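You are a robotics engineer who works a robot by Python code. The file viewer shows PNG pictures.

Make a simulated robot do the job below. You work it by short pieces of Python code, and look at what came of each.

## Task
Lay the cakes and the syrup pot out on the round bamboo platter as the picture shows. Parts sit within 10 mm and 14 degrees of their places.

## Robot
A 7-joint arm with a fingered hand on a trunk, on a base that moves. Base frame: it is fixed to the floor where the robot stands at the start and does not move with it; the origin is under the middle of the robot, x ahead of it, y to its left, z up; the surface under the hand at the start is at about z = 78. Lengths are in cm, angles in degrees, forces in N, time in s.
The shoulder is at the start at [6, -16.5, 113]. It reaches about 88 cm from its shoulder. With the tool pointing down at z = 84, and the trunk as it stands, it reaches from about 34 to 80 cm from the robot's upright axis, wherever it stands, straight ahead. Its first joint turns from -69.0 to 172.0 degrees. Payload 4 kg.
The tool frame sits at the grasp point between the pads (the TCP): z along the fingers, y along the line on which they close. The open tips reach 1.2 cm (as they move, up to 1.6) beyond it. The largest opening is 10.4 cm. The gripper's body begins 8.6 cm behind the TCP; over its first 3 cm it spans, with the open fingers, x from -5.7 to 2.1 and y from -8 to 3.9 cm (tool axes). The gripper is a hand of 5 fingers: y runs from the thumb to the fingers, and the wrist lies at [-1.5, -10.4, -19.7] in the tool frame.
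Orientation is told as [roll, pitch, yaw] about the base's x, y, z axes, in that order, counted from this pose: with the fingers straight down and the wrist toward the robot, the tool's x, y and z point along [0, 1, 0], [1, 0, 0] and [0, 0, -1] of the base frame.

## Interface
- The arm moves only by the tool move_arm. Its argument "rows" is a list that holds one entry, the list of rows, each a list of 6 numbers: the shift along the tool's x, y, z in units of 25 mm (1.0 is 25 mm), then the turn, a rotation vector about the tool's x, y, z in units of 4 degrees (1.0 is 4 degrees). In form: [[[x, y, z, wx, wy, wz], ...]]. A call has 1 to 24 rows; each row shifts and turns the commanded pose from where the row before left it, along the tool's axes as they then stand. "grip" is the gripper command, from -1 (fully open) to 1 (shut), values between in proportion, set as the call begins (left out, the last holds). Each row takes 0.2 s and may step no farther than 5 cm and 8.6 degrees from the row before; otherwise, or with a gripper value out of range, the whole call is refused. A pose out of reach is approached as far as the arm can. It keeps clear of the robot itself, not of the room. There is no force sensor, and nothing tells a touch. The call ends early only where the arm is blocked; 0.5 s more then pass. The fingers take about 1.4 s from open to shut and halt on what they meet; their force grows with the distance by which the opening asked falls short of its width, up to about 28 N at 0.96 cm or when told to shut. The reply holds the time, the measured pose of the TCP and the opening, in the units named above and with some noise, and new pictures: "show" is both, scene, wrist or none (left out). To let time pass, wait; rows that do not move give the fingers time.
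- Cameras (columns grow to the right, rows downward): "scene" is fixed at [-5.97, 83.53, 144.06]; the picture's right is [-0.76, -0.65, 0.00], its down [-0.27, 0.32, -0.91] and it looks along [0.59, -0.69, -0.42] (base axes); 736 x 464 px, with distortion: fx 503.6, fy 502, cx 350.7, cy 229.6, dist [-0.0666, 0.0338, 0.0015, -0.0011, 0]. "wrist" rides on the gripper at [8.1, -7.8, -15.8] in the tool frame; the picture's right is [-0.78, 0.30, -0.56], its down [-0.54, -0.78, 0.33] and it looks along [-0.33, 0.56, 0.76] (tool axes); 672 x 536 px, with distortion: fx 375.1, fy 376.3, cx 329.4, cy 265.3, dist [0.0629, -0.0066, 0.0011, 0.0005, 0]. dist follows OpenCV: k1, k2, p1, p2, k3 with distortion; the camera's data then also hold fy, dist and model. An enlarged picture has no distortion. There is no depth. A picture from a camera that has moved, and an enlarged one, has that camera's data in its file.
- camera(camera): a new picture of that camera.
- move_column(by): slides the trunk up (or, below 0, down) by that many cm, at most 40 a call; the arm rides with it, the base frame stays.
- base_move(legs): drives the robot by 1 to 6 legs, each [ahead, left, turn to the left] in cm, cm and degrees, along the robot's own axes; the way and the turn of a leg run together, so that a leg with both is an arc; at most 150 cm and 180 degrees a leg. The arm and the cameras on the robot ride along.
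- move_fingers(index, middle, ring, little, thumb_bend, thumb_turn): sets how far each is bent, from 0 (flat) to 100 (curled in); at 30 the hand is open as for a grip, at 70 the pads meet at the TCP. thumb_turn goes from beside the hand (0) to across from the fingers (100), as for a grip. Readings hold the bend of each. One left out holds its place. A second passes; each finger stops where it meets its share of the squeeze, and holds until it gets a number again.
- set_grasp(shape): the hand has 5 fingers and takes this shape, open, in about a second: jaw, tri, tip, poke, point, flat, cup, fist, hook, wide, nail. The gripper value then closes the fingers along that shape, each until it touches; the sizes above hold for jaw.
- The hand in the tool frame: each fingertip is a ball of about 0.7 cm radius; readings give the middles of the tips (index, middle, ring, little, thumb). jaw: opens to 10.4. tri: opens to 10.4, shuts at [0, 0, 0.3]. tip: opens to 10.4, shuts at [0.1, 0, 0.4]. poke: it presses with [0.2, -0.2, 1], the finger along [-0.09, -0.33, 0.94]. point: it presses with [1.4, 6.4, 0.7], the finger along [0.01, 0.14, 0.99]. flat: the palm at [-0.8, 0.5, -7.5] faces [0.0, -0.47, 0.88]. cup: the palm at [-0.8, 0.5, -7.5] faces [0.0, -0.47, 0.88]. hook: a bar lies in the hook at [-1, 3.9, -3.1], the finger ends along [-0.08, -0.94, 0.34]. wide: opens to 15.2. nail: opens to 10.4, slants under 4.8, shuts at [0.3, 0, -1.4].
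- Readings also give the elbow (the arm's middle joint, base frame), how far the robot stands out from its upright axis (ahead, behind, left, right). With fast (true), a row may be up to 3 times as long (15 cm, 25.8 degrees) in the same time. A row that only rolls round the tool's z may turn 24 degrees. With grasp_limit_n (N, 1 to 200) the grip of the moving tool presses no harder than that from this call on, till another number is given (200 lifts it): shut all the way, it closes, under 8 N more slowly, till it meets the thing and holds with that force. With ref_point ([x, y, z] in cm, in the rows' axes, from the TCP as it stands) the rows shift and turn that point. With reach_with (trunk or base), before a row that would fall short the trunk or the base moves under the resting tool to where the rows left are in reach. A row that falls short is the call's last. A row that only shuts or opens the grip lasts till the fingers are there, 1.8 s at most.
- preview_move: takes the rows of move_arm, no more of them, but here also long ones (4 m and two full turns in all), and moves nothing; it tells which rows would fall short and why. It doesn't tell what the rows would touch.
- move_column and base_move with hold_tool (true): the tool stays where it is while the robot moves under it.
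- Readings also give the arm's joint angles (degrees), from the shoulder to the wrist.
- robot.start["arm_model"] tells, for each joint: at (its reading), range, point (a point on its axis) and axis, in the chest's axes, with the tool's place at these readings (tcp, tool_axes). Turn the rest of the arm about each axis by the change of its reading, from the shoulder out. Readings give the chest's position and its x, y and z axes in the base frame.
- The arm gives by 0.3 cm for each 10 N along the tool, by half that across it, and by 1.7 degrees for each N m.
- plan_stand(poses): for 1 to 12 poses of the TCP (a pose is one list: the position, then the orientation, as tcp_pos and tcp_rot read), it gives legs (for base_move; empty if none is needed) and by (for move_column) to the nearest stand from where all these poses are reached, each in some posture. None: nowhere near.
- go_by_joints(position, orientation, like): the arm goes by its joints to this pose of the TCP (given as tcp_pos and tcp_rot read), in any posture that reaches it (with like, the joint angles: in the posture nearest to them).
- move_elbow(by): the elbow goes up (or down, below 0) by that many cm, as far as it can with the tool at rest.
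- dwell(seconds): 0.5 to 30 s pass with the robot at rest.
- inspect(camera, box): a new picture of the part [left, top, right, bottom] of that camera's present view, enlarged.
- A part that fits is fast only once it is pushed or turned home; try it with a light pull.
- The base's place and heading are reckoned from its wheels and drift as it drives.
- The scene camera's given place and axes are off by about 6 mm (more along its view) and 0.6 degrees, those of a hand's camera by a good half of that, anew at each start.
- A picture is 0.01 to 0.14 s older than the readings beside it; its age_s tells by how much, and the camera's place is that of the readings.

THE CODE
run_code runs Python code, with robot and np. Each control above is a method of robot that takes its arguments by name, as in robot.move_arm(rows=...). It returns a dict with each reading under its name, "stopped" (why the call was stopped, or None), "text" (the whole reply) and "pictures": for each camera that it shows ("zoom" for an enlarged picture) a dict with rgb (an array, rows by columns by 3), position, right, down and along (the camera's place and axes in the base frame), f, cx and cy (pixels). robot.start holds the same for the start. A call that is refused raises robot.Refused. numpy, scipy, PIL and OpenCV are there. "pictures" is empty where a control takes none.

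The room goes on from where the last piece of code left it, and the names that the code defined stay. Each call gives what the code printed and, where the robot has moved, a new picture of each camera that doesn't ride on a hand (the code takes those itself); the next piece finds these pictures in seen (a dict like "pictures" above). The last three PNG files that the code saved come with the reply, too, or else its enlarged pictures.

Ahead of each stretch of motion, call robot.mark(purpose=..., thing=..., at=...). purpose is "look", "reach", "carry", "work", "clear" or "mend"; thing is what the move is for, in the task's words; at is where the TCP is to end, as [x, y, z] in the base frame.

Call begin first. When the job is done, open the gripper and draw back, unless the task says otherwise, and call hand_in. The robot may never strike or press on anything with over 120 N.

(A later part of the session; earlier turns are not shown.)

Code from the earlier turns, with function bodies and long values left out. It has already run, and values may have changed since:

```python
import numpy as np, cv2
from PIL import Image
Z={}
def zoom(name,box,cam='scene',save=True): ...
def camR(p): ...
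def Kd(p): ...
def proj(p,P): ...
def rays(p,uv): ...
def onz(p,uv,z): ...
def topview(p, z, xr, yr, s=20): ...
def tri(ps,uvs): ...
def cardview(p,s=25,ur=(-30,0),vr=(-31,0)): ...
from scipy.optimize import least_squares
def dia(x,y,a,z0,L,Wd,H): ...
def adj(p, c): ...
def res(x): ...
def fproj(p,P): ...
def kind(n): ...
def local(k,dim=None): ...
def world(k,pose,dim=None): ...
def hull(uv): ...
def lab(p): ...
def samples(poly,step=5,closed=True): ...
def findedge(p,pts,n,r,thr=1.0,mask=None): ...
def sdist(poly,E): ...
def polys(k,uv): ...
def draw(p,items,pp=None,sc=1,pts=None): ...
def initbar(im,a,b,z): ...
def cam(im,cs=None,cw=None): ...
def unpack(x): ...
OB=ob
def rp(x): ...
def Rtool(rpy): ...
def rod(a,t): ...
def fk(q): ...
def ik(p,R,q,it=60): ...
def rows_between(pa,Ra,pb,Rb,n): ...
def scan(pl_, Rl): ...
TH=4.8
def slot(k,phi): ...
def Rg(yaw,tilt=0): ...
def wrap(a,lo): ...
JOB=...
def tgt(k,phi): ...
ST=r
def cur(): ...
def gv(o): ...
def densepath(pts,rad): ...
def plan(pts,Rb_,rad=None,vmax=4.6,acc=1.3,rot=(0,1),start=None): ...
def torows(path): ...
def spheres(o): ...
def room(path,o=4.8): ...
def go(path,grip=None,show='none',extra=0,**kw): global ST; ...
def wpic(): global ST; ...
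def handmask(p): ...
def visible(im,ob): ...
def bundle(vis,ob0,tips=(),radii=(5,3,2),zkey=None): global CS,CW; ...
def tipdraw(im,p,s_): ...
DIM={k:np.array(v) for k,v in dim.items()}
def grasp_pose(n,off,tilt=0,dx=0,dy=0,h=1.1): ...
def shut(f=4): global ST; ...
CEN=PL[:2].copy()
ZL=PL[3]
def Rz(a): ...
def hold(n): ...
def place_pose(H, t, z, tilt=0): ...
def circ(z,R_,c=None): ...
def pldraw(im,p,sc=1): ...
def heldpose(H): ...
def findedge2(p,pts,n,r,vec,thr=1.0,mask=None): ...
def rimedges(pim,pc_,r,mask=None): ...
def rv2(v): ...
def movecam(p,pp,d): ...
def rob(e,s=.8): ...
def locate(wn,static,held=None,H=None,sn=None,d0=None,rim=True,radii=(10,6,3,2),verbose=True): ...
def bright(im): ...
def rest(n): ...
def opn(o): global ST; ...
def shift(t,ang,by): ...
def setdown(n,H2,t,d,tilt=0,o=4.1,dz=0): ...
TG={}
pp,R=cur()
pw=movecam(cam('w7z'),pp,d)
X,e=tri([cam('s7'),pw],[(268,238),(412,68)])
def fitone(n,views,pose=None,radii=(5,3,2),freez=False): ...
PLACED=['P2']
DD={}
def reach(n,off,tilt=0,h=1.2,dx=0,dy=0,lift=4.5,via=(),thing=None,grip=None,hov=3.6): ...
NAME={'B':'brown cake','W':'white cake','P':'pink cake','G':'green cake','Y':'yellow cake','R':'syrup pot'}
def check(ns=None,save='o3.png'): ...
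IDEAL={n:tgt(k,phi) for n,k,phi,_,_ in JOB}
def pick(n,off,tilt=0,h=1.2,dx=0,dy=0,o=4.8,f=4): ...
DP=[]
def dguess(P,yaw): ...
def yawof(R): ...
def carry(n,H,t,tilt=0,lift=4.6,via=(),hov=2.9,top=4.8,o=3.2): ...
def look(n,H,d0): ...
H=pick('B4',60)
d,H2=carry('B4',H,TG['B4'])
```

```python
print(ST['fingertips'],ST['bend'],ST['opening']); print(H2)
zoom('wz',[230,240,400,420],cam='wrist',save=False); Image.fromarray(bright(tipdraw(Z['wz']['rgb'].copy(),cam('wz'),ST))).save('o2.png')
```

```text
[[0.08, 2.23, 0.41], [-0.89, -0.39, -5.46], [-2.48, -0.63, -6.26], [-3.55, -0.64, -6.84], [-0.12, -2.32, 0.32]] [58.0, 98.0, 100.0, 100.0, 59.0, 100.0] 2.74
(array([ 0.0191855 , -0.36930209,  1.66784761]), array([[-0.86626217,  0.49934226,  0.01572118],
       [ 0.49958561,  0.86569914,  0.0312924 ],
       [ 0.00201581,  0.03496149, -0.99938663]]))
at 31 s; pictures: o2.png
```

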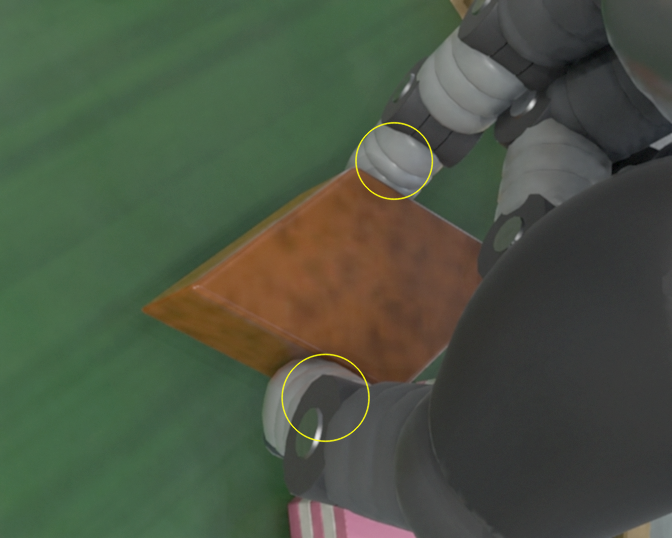

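```python
def reach(n,off,tilt=0,h=1.1,dx=0,dy=0,lift=4.5,via=(),cy=0,grip=None,hov=3.6,last=None):
    P,R=grasp_pose(n,off,tilt,dx,dy,h); pp,R0_=cur(); sh=R0_[:,1]*cy
    pre=[(pp,R0_),(pp+sh*.7+[0,0,.05],R0_)] if abs(cy)>.12 else [(pp,R0_)]
    s0=pp+sh+[0,0,.15] if abs(cy)>.12 else pp
    path=plan([pp+sh+[0,0,lift],*via,P+[0,0,max(hov+1.8,5.4)],P+[0,0,hov]],R,rad=[(lift-2.3,7)]+[(10,10)]*len(via)+[(8,1.8)],rot=(4,-3),start=(s0,R0_))
    path=pre+path if abs(cy)>.12 else path
    rm=room(path,4.8); print('room',rm); assert rm[0]>.7 and rm[1]>1.2
    pv=robot.preview_move(rows=[torows(path)[:24]])['text'].split('\n')[0]; assert pv.startswith('every'),pv
    robot.mark(purpose='reach',thing=NAME[n[0]],at=[float(v) for v in P])
    go(path,grip=grip); a=wpic()
    d,_,im,_=locate(a,{k:v for k,v in OB.items() if k not in PLACED},rim=False,radii=(12,7,4,2))
    pc_=movecam(cam(a),np.array(Z[a]['st']['tcp_pos']),d); g=fitone(n,[(Z[a],pc_,handmask(Z[a]),1)]); print(n,'refit',np.round(g-OB[n],2)); OB[n]=g
    Image.fromarray(bright(im)).save('o1.png'); DD[n]=d; return d
def pick(n,off,tilt=0,h=1.1,dx=0,dy=0,o=4.8,f=4):
    d=DD[n]; P,R=grasp_pose(n,off,tilt,dx,dy,h); P=P-d[:3]; R=Rz(-d[5])@R; pp,_=cur()
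    go(plan([np.r_[P[:2],pp[2]-.9],P],R,rad=[(.6,.8)],vmax=1.5,acc=.7,rot=(0,.6)),grip=gv(o))
    shut(f); pp,R=cur(); g=OB[n]; R=Rz(d[5])@R
    c=R.T@(np.array([g[0],g[1],g[3]])-pp-d[:3]); ft=np.array(ST['fingertips']); c[1]=(ft[0][1]+ft[4][1])/2-.05
    return (c,R.T@Rz(g[2]))
def put(n,H2,d,tilt=0,o=4.1,dz=0):
    setdown(n,H2,TG[n],d,tilt,o,dz); PLACED.append(n); return float((H2[0]+H2[1]@[0,0,1.1])[1])
cy=put('B4',H2,d)
d=reach('W2',60,cy=cy); check()
```

```text
t 32.5 at [56.32, 29.03, 80.35] [-0.1, 0.3, 34.4] err [-0.24 -0.32 -0.07] [-0.3  0.2 -0.1] open 2.72 n 5
bottom z -0.07 off [-0.24 -0.33]
open t 34.0 open 4.0 tips [-0.01  2.82  0.44] [-0.12 -2.93  0.29] [56.33, 29.01, 80.38] None
room (np.float64(7.7), np.float64(4.6))
t 38.3 at [60.73, -23.96, 83.41] [0.4, 0.3, -24.7] err [ 0.21  0.05 -0.45] [ 0.5  0.1 -0.1] open 3.94 n 19
w10 hand d [-0.05 -0.04 -0.04 -0.38 -0.33 -0.07] sd [0.02 0.01 0.02] 
W2 refit [ 0.02 -0.01 -0.98 -0.  ]
P2 from ideal [ 0.2  -0.04 -0.19] |0.20|
B4 from ideal [-0.01 -0.02 -0.63] |0.02|
at 38 s; pictures: scene, o1.png, o3.png
```

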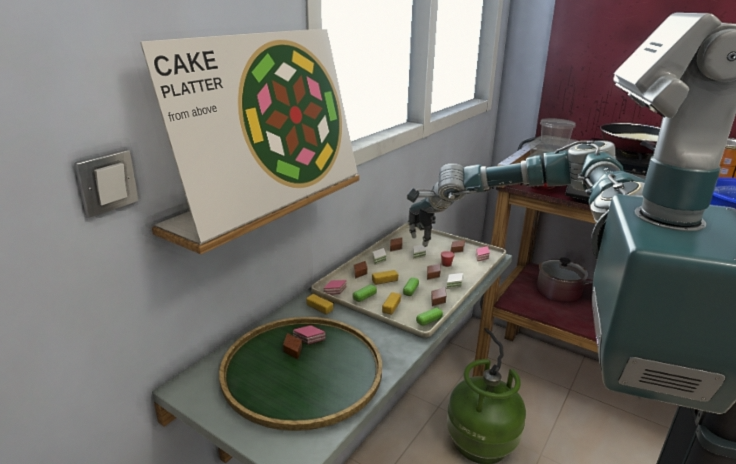

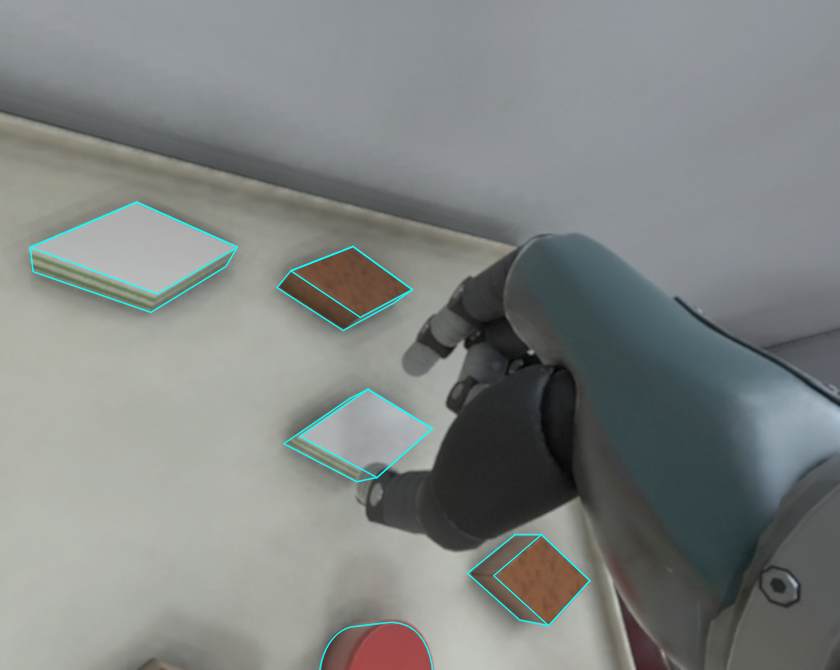

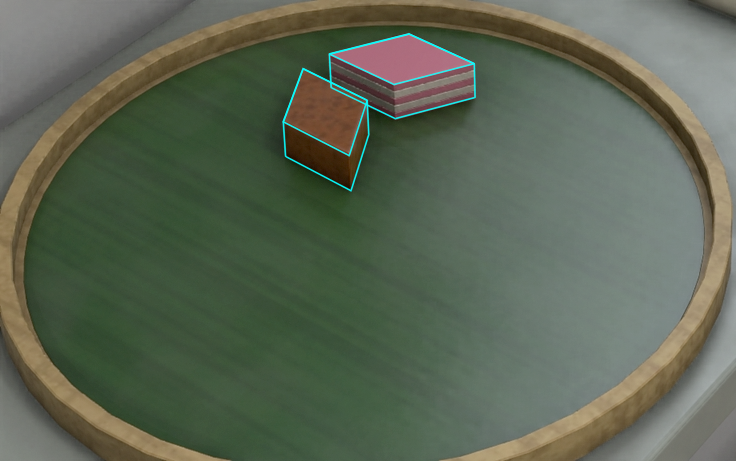

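```python
H=pick('W2',60); TG['W2']=IDEAL['W2']
d,H2=carry('W2',H,TG['W2']); print(H2[0],ST['fingertips'])
```

```text
t 40.0 at [60.58, -23.97, 80.32] [-0.2, 0.1, -25.2] err [-0.02  0.01  0.02] [-0.1  0.2  0.3] open 4.64 n 5
shut t 41.1 open 3.25 tips [-0.06  2.06  0.38] [-0.05 -2.47  0.24] gap 4.53 None
room (np.float64(3.9), np.float64(1.7))
t 45.0 at [61.24, 32.34, 83.28] [-0.2, -0.3, -25.3] err [0.41 0.   0.11] [-0.3 -0.2 -0.4] open 3.19 n 18
joints [75.1, 14.1, -82.0, 66.2, -142.3, 92.8, -83.3]
w11 hand d [-0.12 -0.55 -0.13 -0.05 -0.22 -0.1 ] sd [0.03 0.03 0.03] in hand [-0.02  0.02  0.03 -2.4  -2.31 -0.24] sd [0.02 0.02 0.03]
[-0.0632411  -0.19178126  1.56411279] [[-0.06, 2.06, 0.38], [-0.76, -0.37, -5.56], [-2.51, -0.6, -6.17], [-3.64, -0.7, -6.68], [-0.05, -2.47, 0.24]]
at 45 s; pictures: scene, o1.png, o2.png
```

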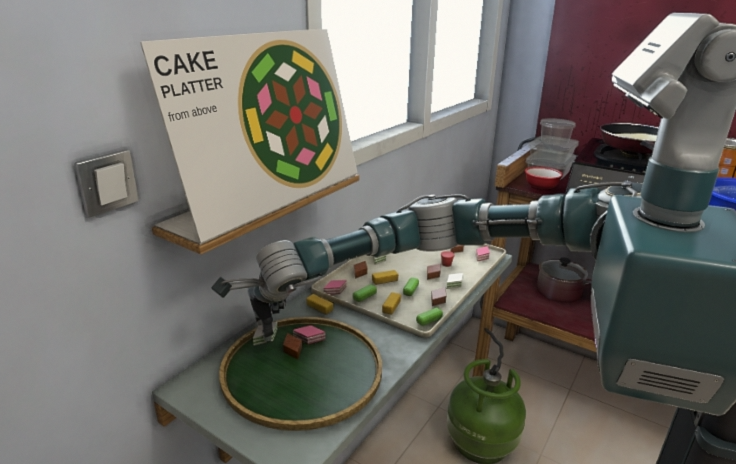

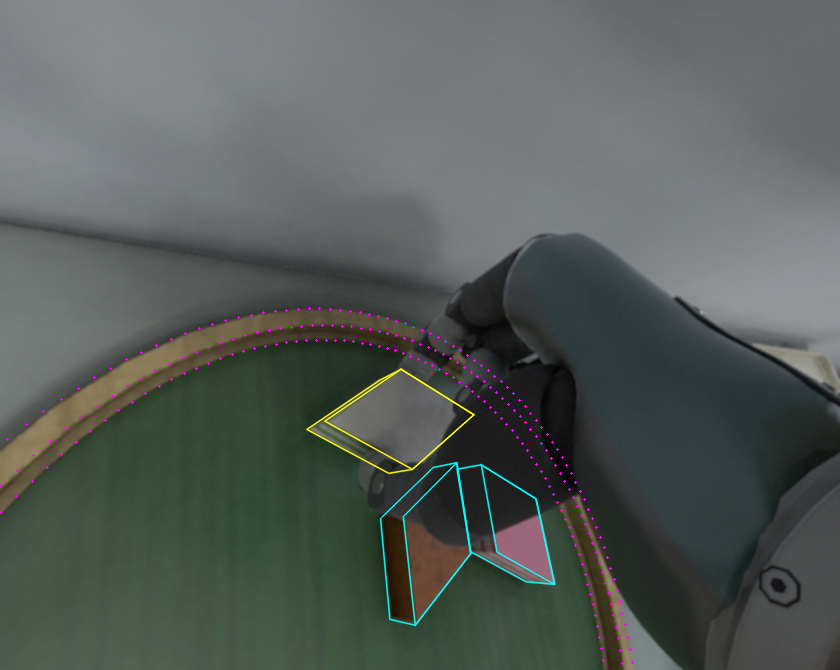

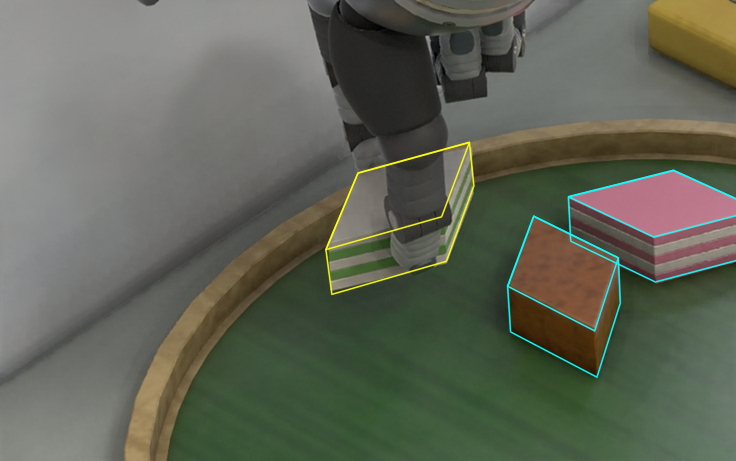

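```python
cy=put('W2',H2,d)
d=reach('B6',60,tilt=12,cy=cy,lift=4.0); check()
```

```text
t 46.4 at [60.54, 32.57, 80.38] [0.1, 0.2, -24.8] err [-0.05  0.13 -0.06] [0.2 0.1 0.2] open 3.19 n 5
bottom z -0.06 off [-0.05  0.13]
open t 47.9 open 4.01 tips [-0.07  2.73  0.39] [ 0.01 -2.82  0.21] [60.55, 32.53, 80.38] None
room (np.float64(3.5), np.float64(2.9))
t 52.5 at [43.73, -7.11, 83.74] [12.1, -0.2, -25.2] err [-0.07  0.03 -0.11] [ 0.  -0.2 -0.1] open 4.02 n 17
w12 hand d [-0.04 -0.17 -0.05 -0.1  -0.13 -0.15] sd [0.01 0.01 0.02] 
B6 refit [-0.01  0.01 -0.09 -0.  ]
P2 from ideal [ 0.2  -0.04 -0.1 ] |0.20|
B4 from ideal [-0.01 -0.01 -0.66] |0.02|
W2 from ideal [-0.05  0.22  1.86] |0.23|
at 52 s; pictures: scene, o1.png, o3.png
```

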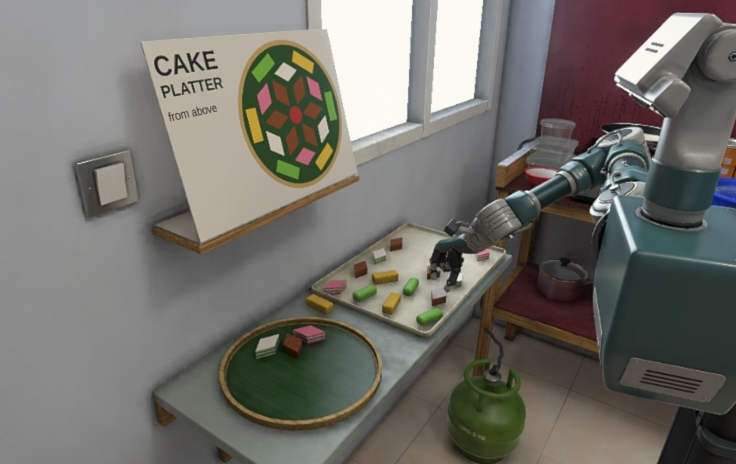

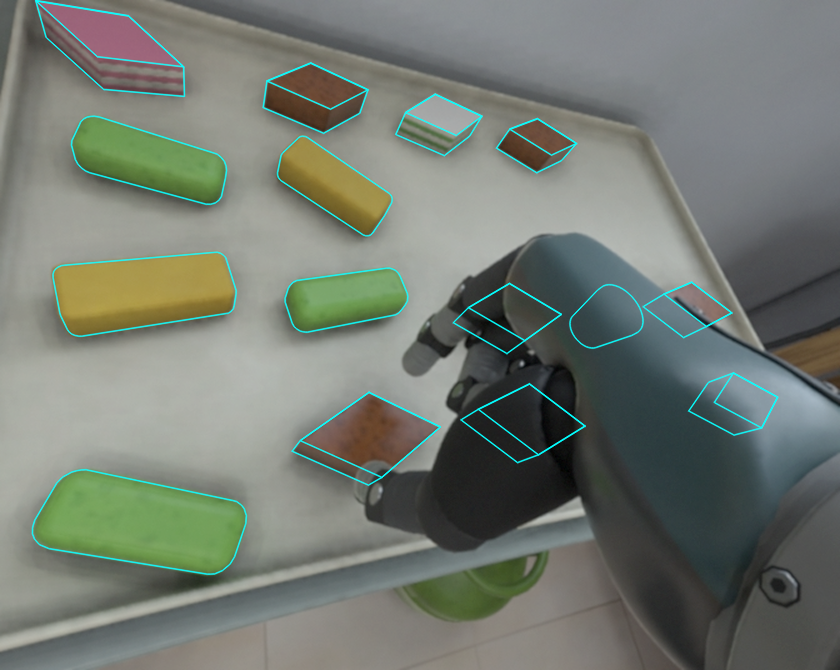

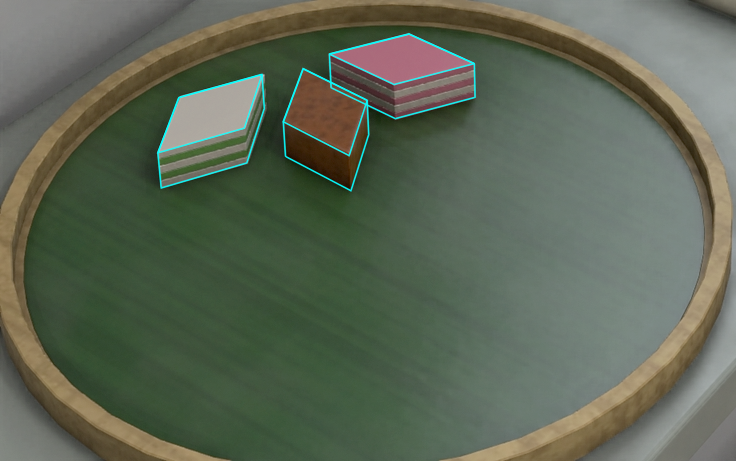

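```python
H=pick('B6',60,tilt=12); TG['B6']=IDEAL['B6']
d,H2=carry('B6',H,TG['B6'],tilt=12,top=4.2); print(H2[0],ST['fingertips'])
```

```text
t 53.7 at [44.0, -6.9, 80.34] [12.1, -0.1, -25.2] err [0.17 0.07 0.05] [ 0.  -0.1 -0.2] open 4.61 n 5
shut t 55.0 open 2.99 tips [-0.08  2.07  0.45] [ 0.02 -2.37  0.24] gap 4.45 None
room (np.float64(5.4), np.float64(3.0))
t 59.0 at [55.81, 34.82, 83.18] [11.8, 0.1, -84.8] err [-0.41  0.05 -0.08] [0.1 0.2 0.6] open 2.88 n 15
joints [82.7, -3.4, -98.4, 45.2, -115.1, 108.4, -23.3]
w13 hand d [-0.29 -0.27 -0.18 -0.39  0.1  -0.16] sd [0.02 0.02 0.04] in hand [0.17 0.27 0.11 0.36 0.68 0.19] sd [0.01 0.02 0.04]
[-0.18123696  0.061038    1.616024  ] [[-0.08, 2.07, 0.45], [-0.75, -0.43, -5.53], [-2.48, -0.62, -6.28], [-3.61, -0.61, -6.79], [0.02, -2.37, 0.24]]
at 59 s; pictures: scene, o1.png, o2.png
```

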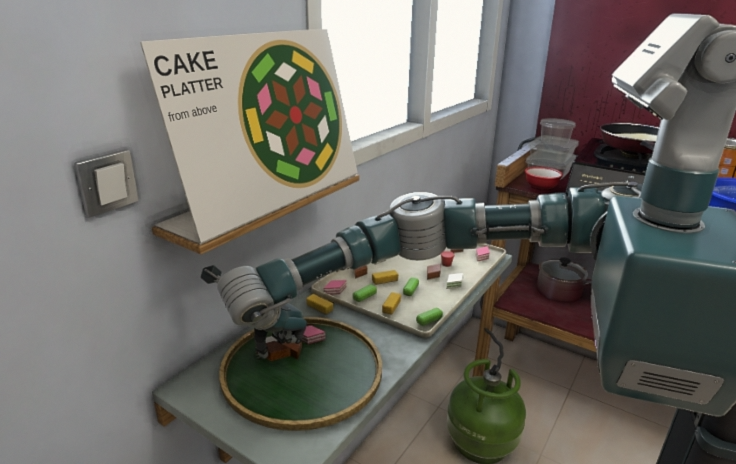

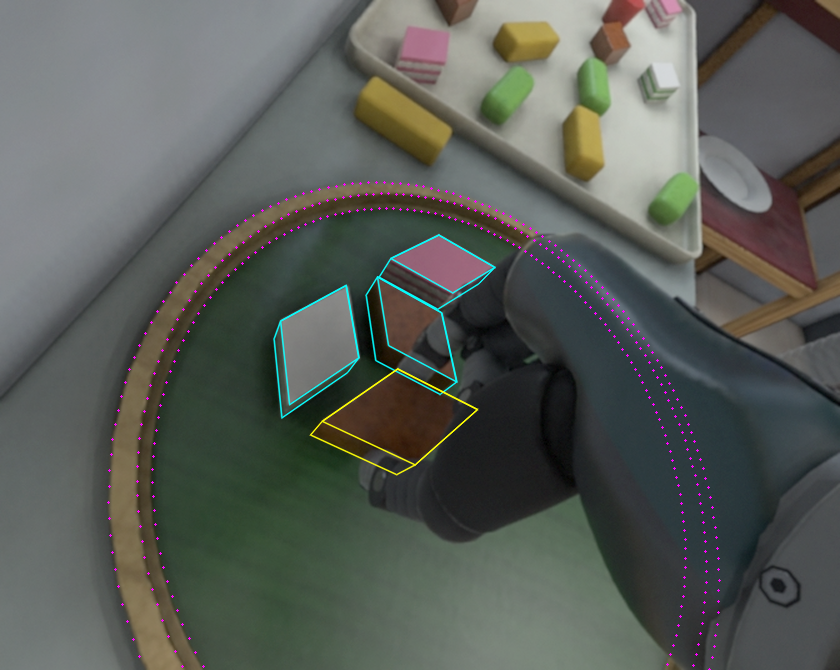

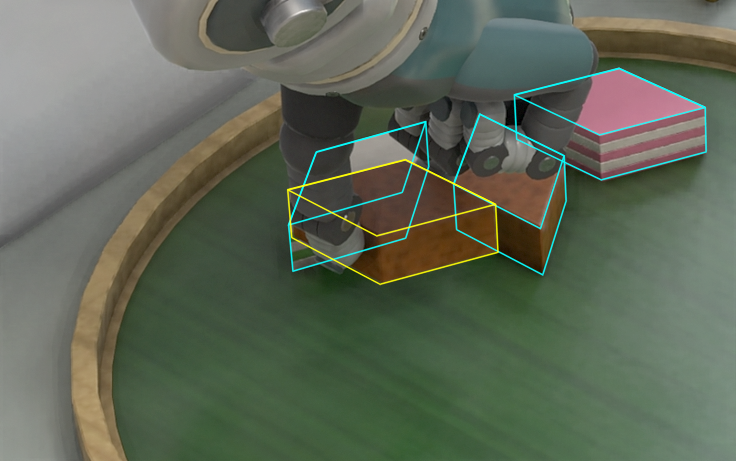

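```python
P,R=place_pose(H2,TG['B6'],ZL,12); print(robot.preview_move(rows=[torows(plan([P-d[:3]],R))])['text'].split('\n')[0])
cy=put('B6',H2,d,tilt=12)
d=reach('P3',60,cy=cy,lift=4.2); check()
```

```text
every row is in reach
t 60.3 at [56.18, 34.84, 80.38] [11.6, 0.2, -85.4] err [ 0.09  0.08 -0.16] [ 0.2  0.4 -0.3] open 2.88 n 5
bottom z -0.17 off [0.08 0.09]
open t 61.8 open 4.01 tips [-0.04  2.66  0.42] [ 0.04 -2.92  0.31] [56.2, 34.84, 80.42] None
room (np.float64(5.3), np.float64(2.8))
t 67.2 at [46.47, -34.85, 84.25] [0.0, -0.6, -24.6] err [ 0.2  -0.46  0.39] [-0.3 -0.5  0.2] open 4.06 n 21
w14 hand d [ 0.04  0.26  0.14 -0.41 -0.07 -0.  ] sd [0.02 0.02 0.03] 
P3 refit [ 0.   -0.01 -0.96 -0.  ]
P2 from ideal [ 0.2  -0.04 -0.12] |0.20|
B4 from ideal [-0.01 -0.02 -0.64] |0.02|
W2 from ideal [-0.04  0.21  1.68] |0.21|
B6 from ideal [-0.07  0.01  0.05] |0.07|
at 67 s; pictures: scene, o1.png, o3.png
```

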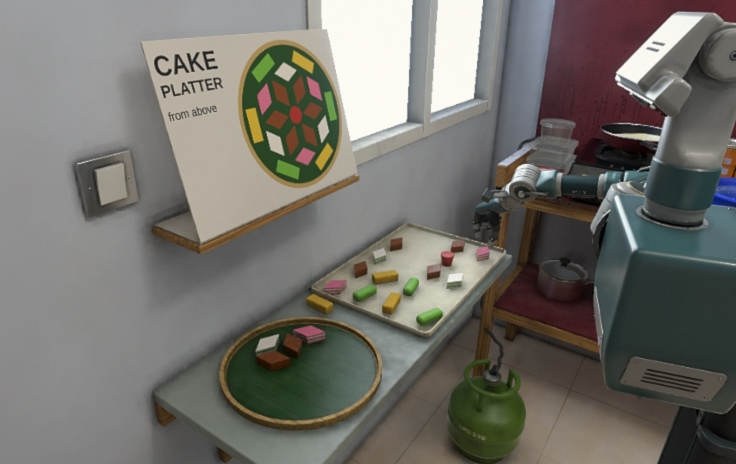

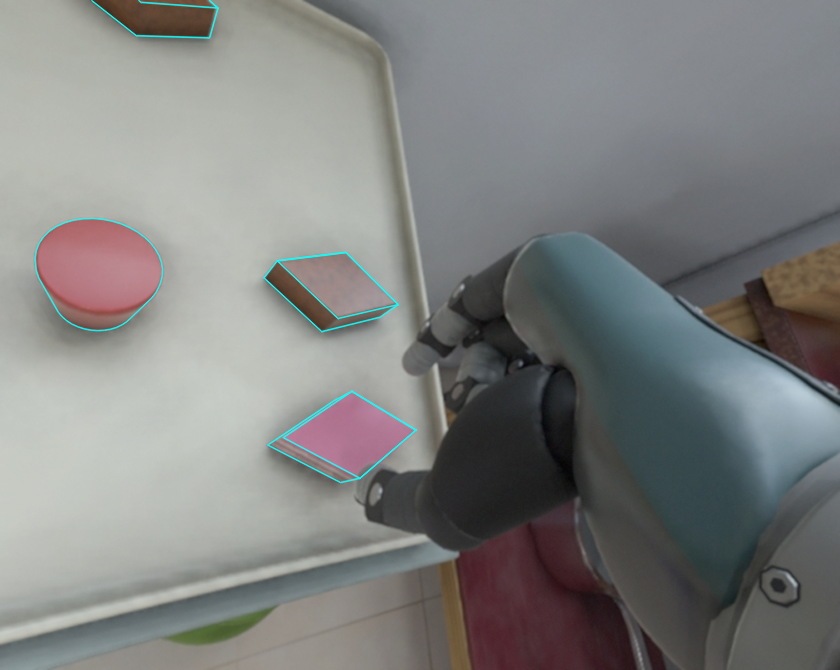

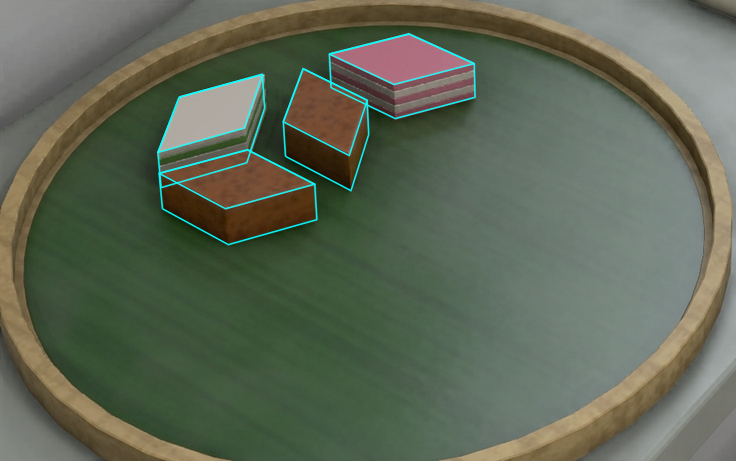

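```python
H=pick('P3',60); TG['P3']=IDEAL['P3']
d,H2=carry('P3',H,TG['P3'],lift=4.8); print(H2[0],ST['fingertips'])
```

```text
t 68.6 at [46.1, -34.35, 80.26] [0.0, 0.1, -26.0] err [-0.13  0.3   0.14] [ 0.   0.1 -0.3] open 4.67 n 5
shut t 69.9 open 3.19 tips [0.08 2.32 0.43] [ 0.05 -2.28  0.33] gap 4.6 None
room (np.float64(8.3), np.float64(5.1))
t 75.0 at [54.78, 40.16, 83.3] [0.4, 0.0, 34.5] err [-0.05  0.2   0.02] [ 0.3  0.2 -0. ] open 0.36 n 22
joints [92.4, 18.5, -111.5, 80.6, -119.7, 48.3, -114.3]
w15 hand d [ 0.06 -0.46  0.09  0.22 -0.03  0.2 ] sd [0.03 0.02 0.03] in hand [ 0.05  0.   -0.14  2.82 -0.71 -0.02] sd [0.04 0.03 0.05]
[-0.16607296 -0.07420082  1.48347722] [[0.07, 1.03, 0.45], [-0.9, -0.42, -4.69], [-2.5, -0.75, -5.45], [-3.55, -0.87, -6.11], [0.01, -1.11, 0.24]]
at 75 s; pictures: scene, o1.png, o2.png
```

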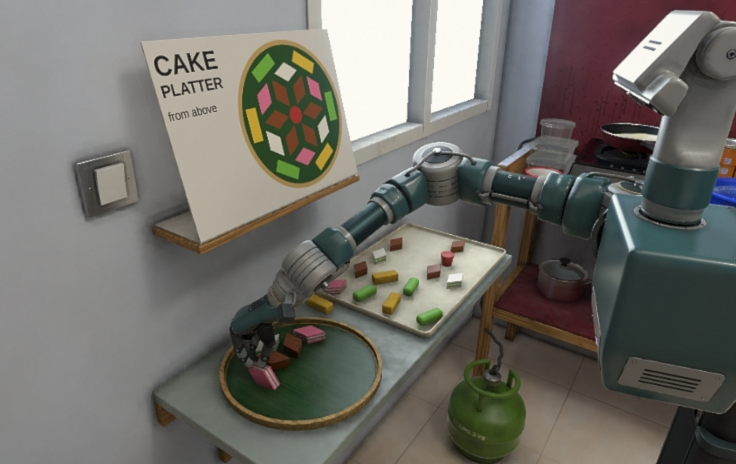

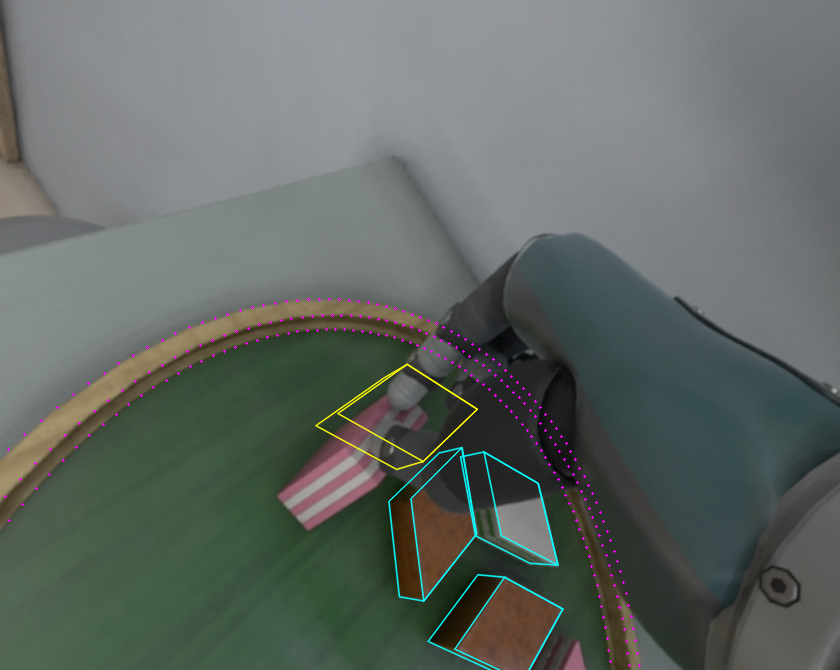

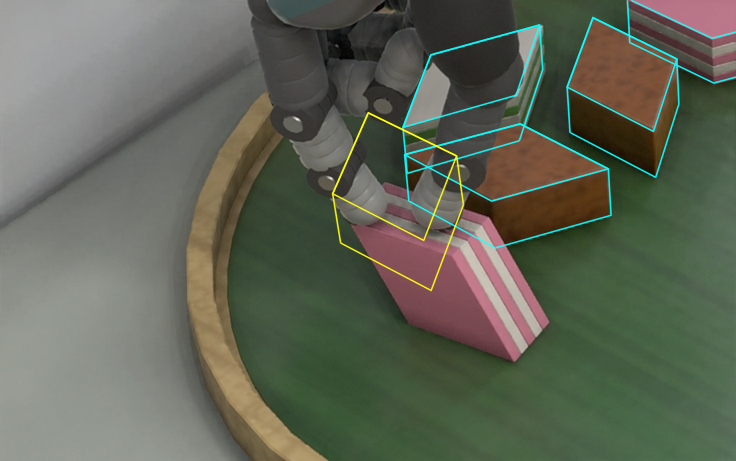

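```python
zoom('m1',[235,345,300,400],save=False); zoom('w15z',[190,270,380,450],cam='wrist',save=False); a=wpic()
Image.fromarray(bright(Z['m1']['rgb'])).save('o1.png'); Image.fromarray(bright(Z['w15z']['rgb'])).save('o2.png')
zoom('m2',[285,318,335,350],save=False); Image.fromarray(bright(Z['m2']['rgb'])).save('o3.png')
print(ST['text'])
```

```text
clock: 75.0
tcp_pos: [54.78, 40.16, 83.3]
tcp_rot: [0.4, 0.0, 34.5]
opening: 0.36
shape: tip
bend: [65.0, 93.0, 95.0, 96.0, 68.0, 100.0]
fingertips: [[0.07, 1.03, 0.45], [-0.9, -0.42, -4.69], [-2.5, -0.75, -5.45], [-3.55, -0.87, -6.11], [0.01, -1.11, 0.24]]
joint angles: [92.4, 18.5, -111.5, 80.6, -119.7, 48.3, -114.3]
elbow: [39.95, 3.6, 113.71]
joints allow a turn about the tool's z of: [100.0, -30.0]
trunk travel left (down, up): [-62.5, 28.5]
robot x, y, heading: [-5.08, 13.42, 20.1]
stands out: [70.0, 24.0, 24.0, 33.4]
chest position: [-4.84, 13.9, 113.24]
chest axes: [[0.9373, 0.3486, -0.0031], [-0.3486, 0.9373, 0.0015], [0.0034, -0.0003, 1.0]]
at 75 s; pictures: o1.png, o2.png, o3.png
```

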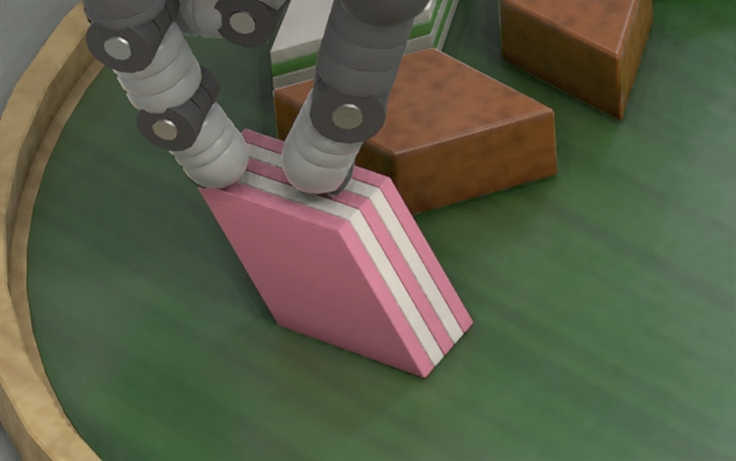

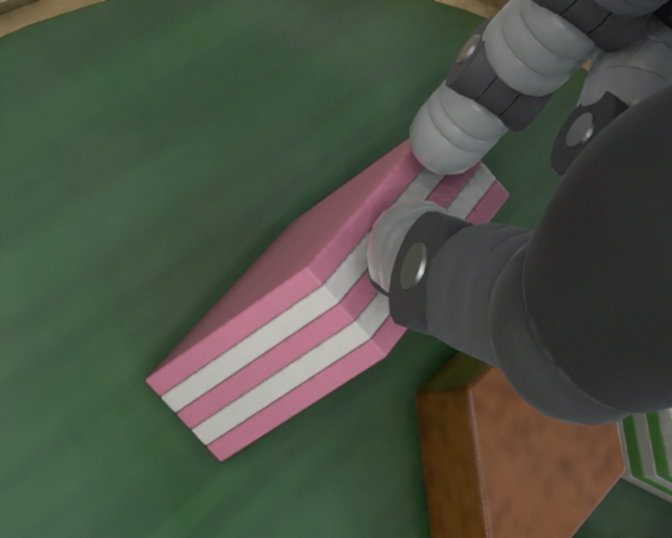

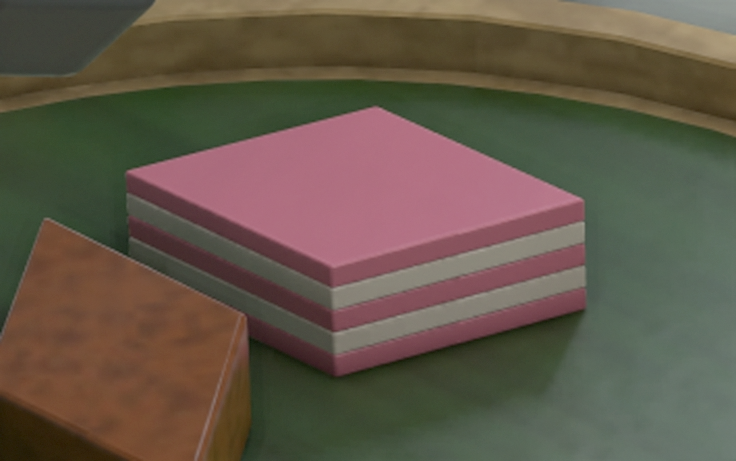

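```python
pp,R=cur(); pw=movecam(cam('w15z'),pp,d); L_,W_,H_=DIM['D']; sd_=np.hypot(L_,W_)/2; hh=L_*W_/2/sd_; sk=np.sqrt(sd_**2-hh**2)
def stand(x):
    cx,cy_,a_,z=x; u=np.array([np.cos(np.radians(a_)),np.sin(np.radians(a_)),0]); n=np.array([-u[1],u[0],0]); up=np.array([0,0,1.])
    q=[((sd_+sk)/2,hh),(-(sd_-sk)/2,hh),(-(sd_+sk)/2,0),((sd_-sk)/2,0)]
    return np.array([[cx,cy_,z]+u*s_+up*h_+n*sg*H_/2 for sg in (1,-1) for s_,h_ in q])
om={0:(201,188),1:(338,230),2:(424,378),3:(277,322),4:(246,128),5:(388,178),6:(473,323)}; ow={2:(146,380),1:(306,268),3:(290,226),6:(221,462),5:(386,357),4:(508,195)}
f_=lambda x:np.r_[(fproj(cam('m1'),stand(x)[list(om)])-list(om.values())).ravel(),(fproj(pw,stand(x)[list(ow)])-list(ow.values())).ravel()]
sf=least_squares(f_,[55,40,-50,ZL]); print(np.round(sf.x,2),np.std(sf.fun)); SX=sf.x
print(np.round(stand(SX),2)); print('slot',IDEAL['P3'],'B6',np.round(world('D',OB['B6'])[:4],2))
ft=np.array(ST['fingertips']); print('tips',pp+d[:3]+R@ft[0],pp+d[:3]+R@ft[4])
n_=np.array([-np.sin(np.radians(SX[2])),np.cos(np.radians(SX[2]))])
fl=np.r_[SX[:2]+n_*(H_/2+hh/2),SX[2]+30,ZL]; print('flat',fl,'radii',np.linalg.norm(world('D',fl)[:4,:2]-CEN,axis=1))
```

```text
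[53.51 38.92 15.17 78.67] 2.648754614382614
[[56.11 40.61 82.07]
 [52.32 39.59 82.07]
 [50.41 39.07 78.67]
 [54.21 40.1  78.67]
 [56.62 38.77 82.07]
 [52.82 37.74 82.07]
 [50.91 37.22 78.67]
 [54.71 38.25 78.67]]
slot [ 55.10731646  39.33663008 154.8       ] B6 [[58.7  36.39 80.66]
 [57.02 32.83 80.66]
 [53.1  32.49 80.66]
 [54.78 36.05 80.66]]
tips [55.64339552 40.34366635 82.94529532] [53.91457941 39.08090242 83.15487133]
flat [52.81595357 41.48291354 45.17316628 78.74722389] radii [ 7.94379604 11.70146739 13.3363836   9.40639302]
at 75 s; pictures: none, as the robot has not moved
```

```python
zoom('w15a',[215,345,305,435],cam='wrist',save=False); zoom('w15b',[270,300,360,400],cam='wrist',save=False)
A=bright(Z['w15a']['rgb']); B=bright(Z['w15b']['rgb'])
Image.fromarray(np.hstack([A,B])).save('o1.png')
c1=cv2.resize(bright(Z['w7z']['rgb'])[90:420,200:420],None,fx=2.5,fy=2.5,interpolation=cv2.INTER_CUBIC)
c2=cv2.resize(bright(Z['w4z']['rgb'])[150:480,120:340],None,fx=2.5,fy=2.5,interpolation=cv2.INTER_CUBIC)
Image.fromarray(np.hstack([c1,c2])).save('o2.png')
zoom('m3',[245,360,285,395],save=False); Image.fromarray(bright(Z['m3']['rgb'])).save('o3.png')
```

```text
at 75 s; pictures: o1.png, o2.png, o3.png
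```

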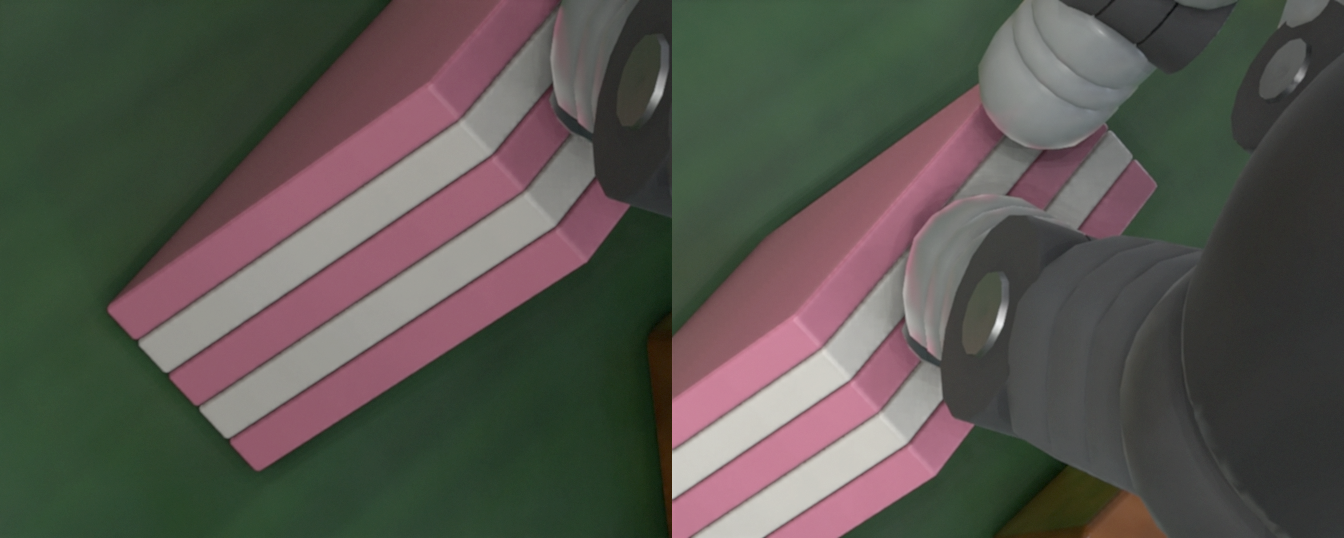

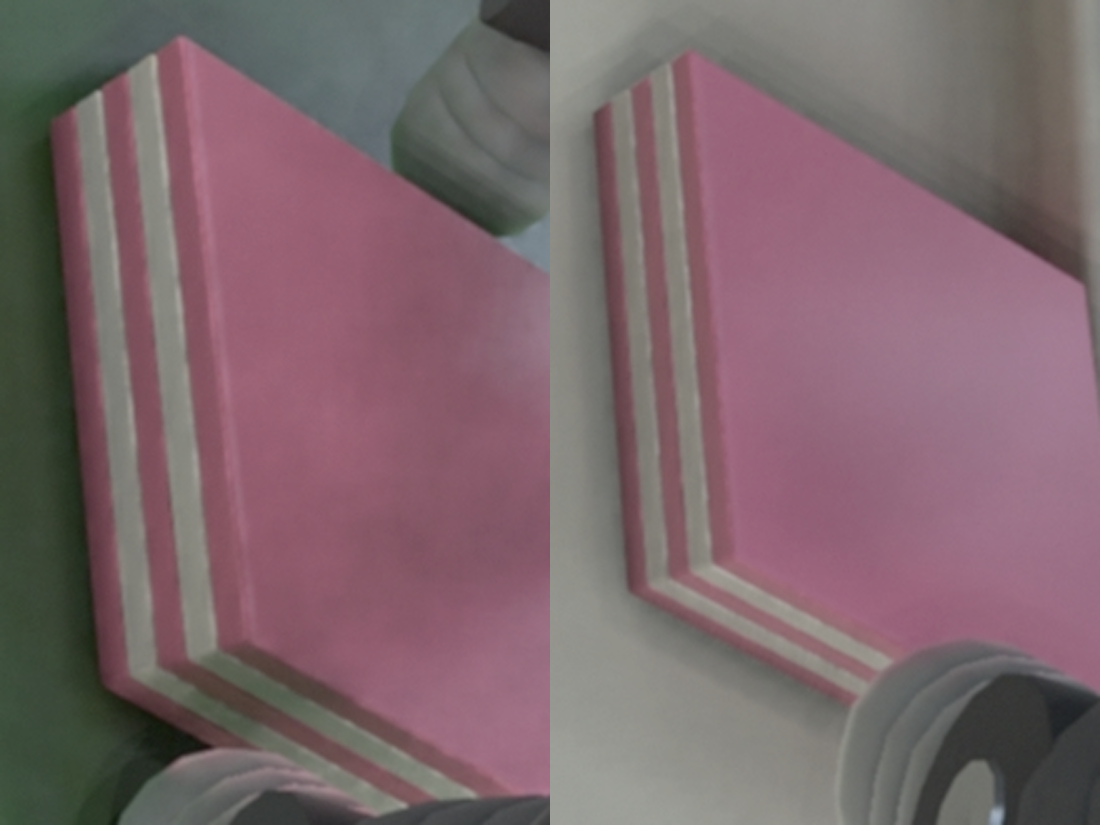

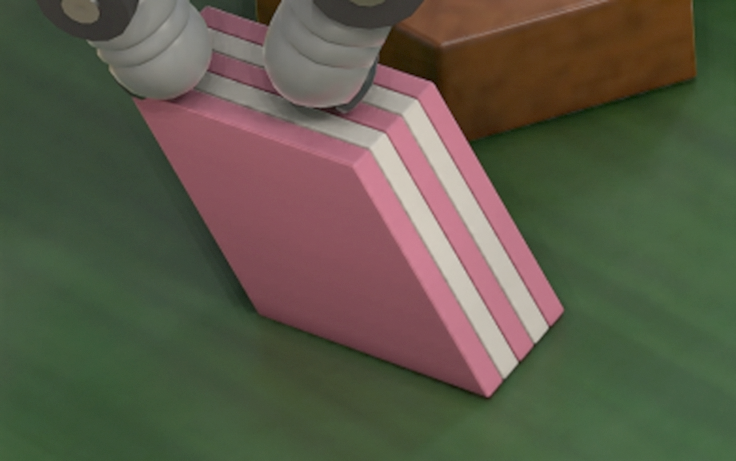

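```python
def tipsat(xy,z,yaw,tilt):
    R=Rg(yaw,tilt); return np.r_[xy,z]-R@[0,0,.4],R
u_=np.array([np.cos(np.radians(SX[2])),np.sin(np.radians(SX[2]))])
PG,RGp=tipsat(SX[:2]+u_*.2,ZL+2.55,SX[2]-90,12)
d0=np.array([-.29,-.27,-.18,-.39,.1,-.16]); pp,R=cur()
p1=plan([pp+[-.1,-.1,1.2]],R,vmax=1,acc=.7)
p2=plan([PG-d0[:3]+[0,0,2.9]],RGp,start=p1[-1],acc=1.5)
print(room(p1+p2,3.4),len(p2),robot.preview_move(rows=[torows(p1+p2[1:])[:24]])['text'].split('\n')[0])
tN=IDEAL['P3']; nN=np.array([-np.sin(np.radians(TH)),np.cos(np.radians(TH))]); SN=np.r_[tN[:2]+nN*(H_/2+hh/2),TH,ZL]
uN=np.array([nN[1],-nN[0]])
for xy in (SN[:2]+uN*.2,SN[:2]+uN*.2-nN*4):
    Pq,Rq=tipsat(xy,ZL+2.55,TH-90,12)
    rows=rows_between(pp,R,PG,RGp,14)+rows_between(PG,RGp,Pq-d0[:3],Rq,4); print(xy,robot.preview_move(rows=[rows])['text'].split('\n')[0],room([(Pq+[0,0,1.5],Rq)]))
```

```text
(np.float64(8.3), np.float64(3.3)) 18 every row is in reach
[55.08414944 42.00263779] would fall short: row 18 (row 18: joint 2 at its end (1 is at the shoulder); short by 1.0 cm and 2.0 degrees; no clear posture reaches the last pose from here; it does with the base 10.0 cm ahead and 0.0 to the left; it does with the tool turned by [29.0, 3.0, 6.0] degrees about the base axes; with reach_with the robot looks for a place from which the rows are in reach) (np.float64(6.0), np.float64(4.6))
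[55.41886081 38.01666635] every row is in reach (np.float64(6.0), np.float64(3.8))
at 75 s; pictures: scene
```

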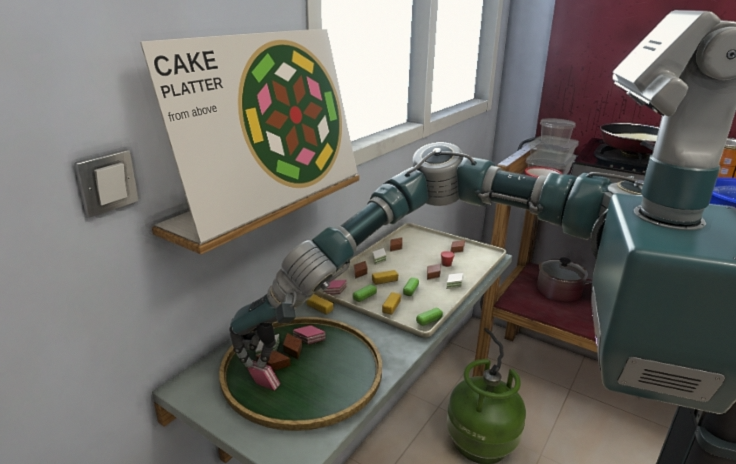

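```python
for tl in (18,24,30):
    PG,RGp=tipsat(SX[:2]+u_*.2,ZL+2.55,SX[2]-90,tl); out=[]
    for ex_ in (0,1,2):
        Pq,Rq=tipsat(SN[:2]+uN*.2+nN*ex_,ZL+2.55,TH-90,tl)
        rows=rows_between(pp,R,PG,RGp,16)+rows_between(PG,RGp,Pq-d0[:3],Rq,4); out.append(robot.preview_move(rows=[rows])['text'].split('\n')[0][:70])
    S=spheres(3); C=Pq+S[:,:3]@Rq.T
    print(tl,out,np.round(C[:,2]-S[:,3]-ZL,1))
```

```text
18 ['would fall short: row 20 (row 20: joint 2 at its end (1 is at the shou', 'would fall short: row 20 (row 20: joint 2 at its end (1 is at the shou', 'would fall short: row 19, 20 (row 19: joint 2 at its end (1 is at the '] [ 1.5  1.6  3.1  5.3  9.5  3.5  8.1  5.4  4.9  5.4  4.7  4.5  8.2 19.3
 15.9]
24 ['every row is in reach', 'would fall short: row 20 (row 20: joint 2 at its end (1 is at the shou', 'would fall short: row 20 (row 20: joint 2 at its end (1 is at the shou'] [ 1.5  1.6  3.1  5.2  9.2  3.4  7.8  5.2  4.5  4.8  4.4  4.1  7.4 19.4
 15. ]
30 ['every row is in reach', 'every row is in reach', 'would fall short: row 20 (row 20: joint 2 at its end (1 is at the shou'] [ 1.6  1.6  3.1  5.1  8.9  3.3  7.5  4.9  4.1  4.1  4.2  3.6  6.6 19.4
 13.9]
at 75 s; pictures: scene
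```

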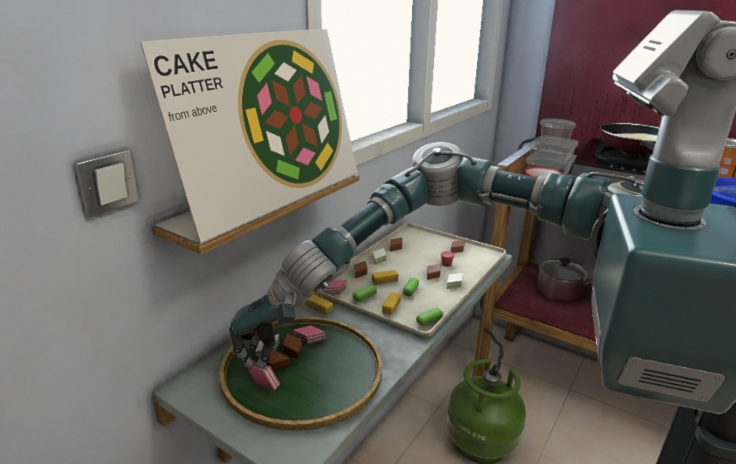

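```python
TL=28
PG,RGp=tipsat(SX[:2]+u_*.3,ZL+2.55,SX[2]-90,TL); pp,R=cur()
robot.mark(purpose='mend',thing='pink cake',at=[float(v) for v in PG])
p1=plan([pp+[-.1,-.1,1.3]],R,vmax=1,acc=.8)
p2=plan([PG-d0[:3]+[0,0,2.9]],RGp,start=p1[-1],acc=1.8)
print(room(p1+p2,3.4),len(p2),robot.preview_move(rows=[torows(p1+p2[1:])[:24]])['text'].split('\n')[0])
go(p1); p2=plan([PG-d0[:3]+[0,0,2.9]],RGp,acc=1.8); go(p2,grip=gv(3.3)); print(ST['joint angles'])
a=wpic(); d,_,im,_=locate(a,{k:OB[k] for k in PLACED},d0=d0,radii=(12,7,4,2))
pp,R=cur(); pw=movecam(cam(a),pp,d)
def standraw(im,p,x,sc=1):
    uv=(fproj(p,stand(x))+.5)*sc-.5
    for q in (uv[:4],uv[4:],uv[[0,1,5,4]],hull(uv)): cv2.polylines(im,[np.round(q*16).astype(np.int32)],True,(255,255,0),1,cv2.LINE_AA,4)
    return im
Image.fromarray(bright(standraw(im,pw,SX,1.25))).save('o1.png')
zoom('m4',[215,325,315,400],save=False); Image.fromarray(bright(standraw(Z['m4']['rgb'].copy(),cam('m4'),SX))).save('o2.png')
```

```text
(np.float64(8.3), np.float64(3.8)) 18 every row is in reach
t 76.8 at [54.58, 39.57, 84.4] [0.4, 0.1, 34.5] err [-0.1  -0.49 -0.2 ] [-0.1  0.1 -0. ] open 0.0 n 3
t 80.7 at [53.91, 39.58, 84.67] [28.1, -0.1, -74.8] err [-0.    0.36 -0.06] [-0.1 -0.1  0. ] open 3.29 n 17
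[81.5, -3.0, -98.6, 61.2, -129.4, 107.1, -12.0]
w17 hand d [-0.23 -0.39 -0.11 -0.17  0.1   0.04] sd [0.04 0.02 0.06]
at 81 s; pictures: scene, o1.png, o2.png
```

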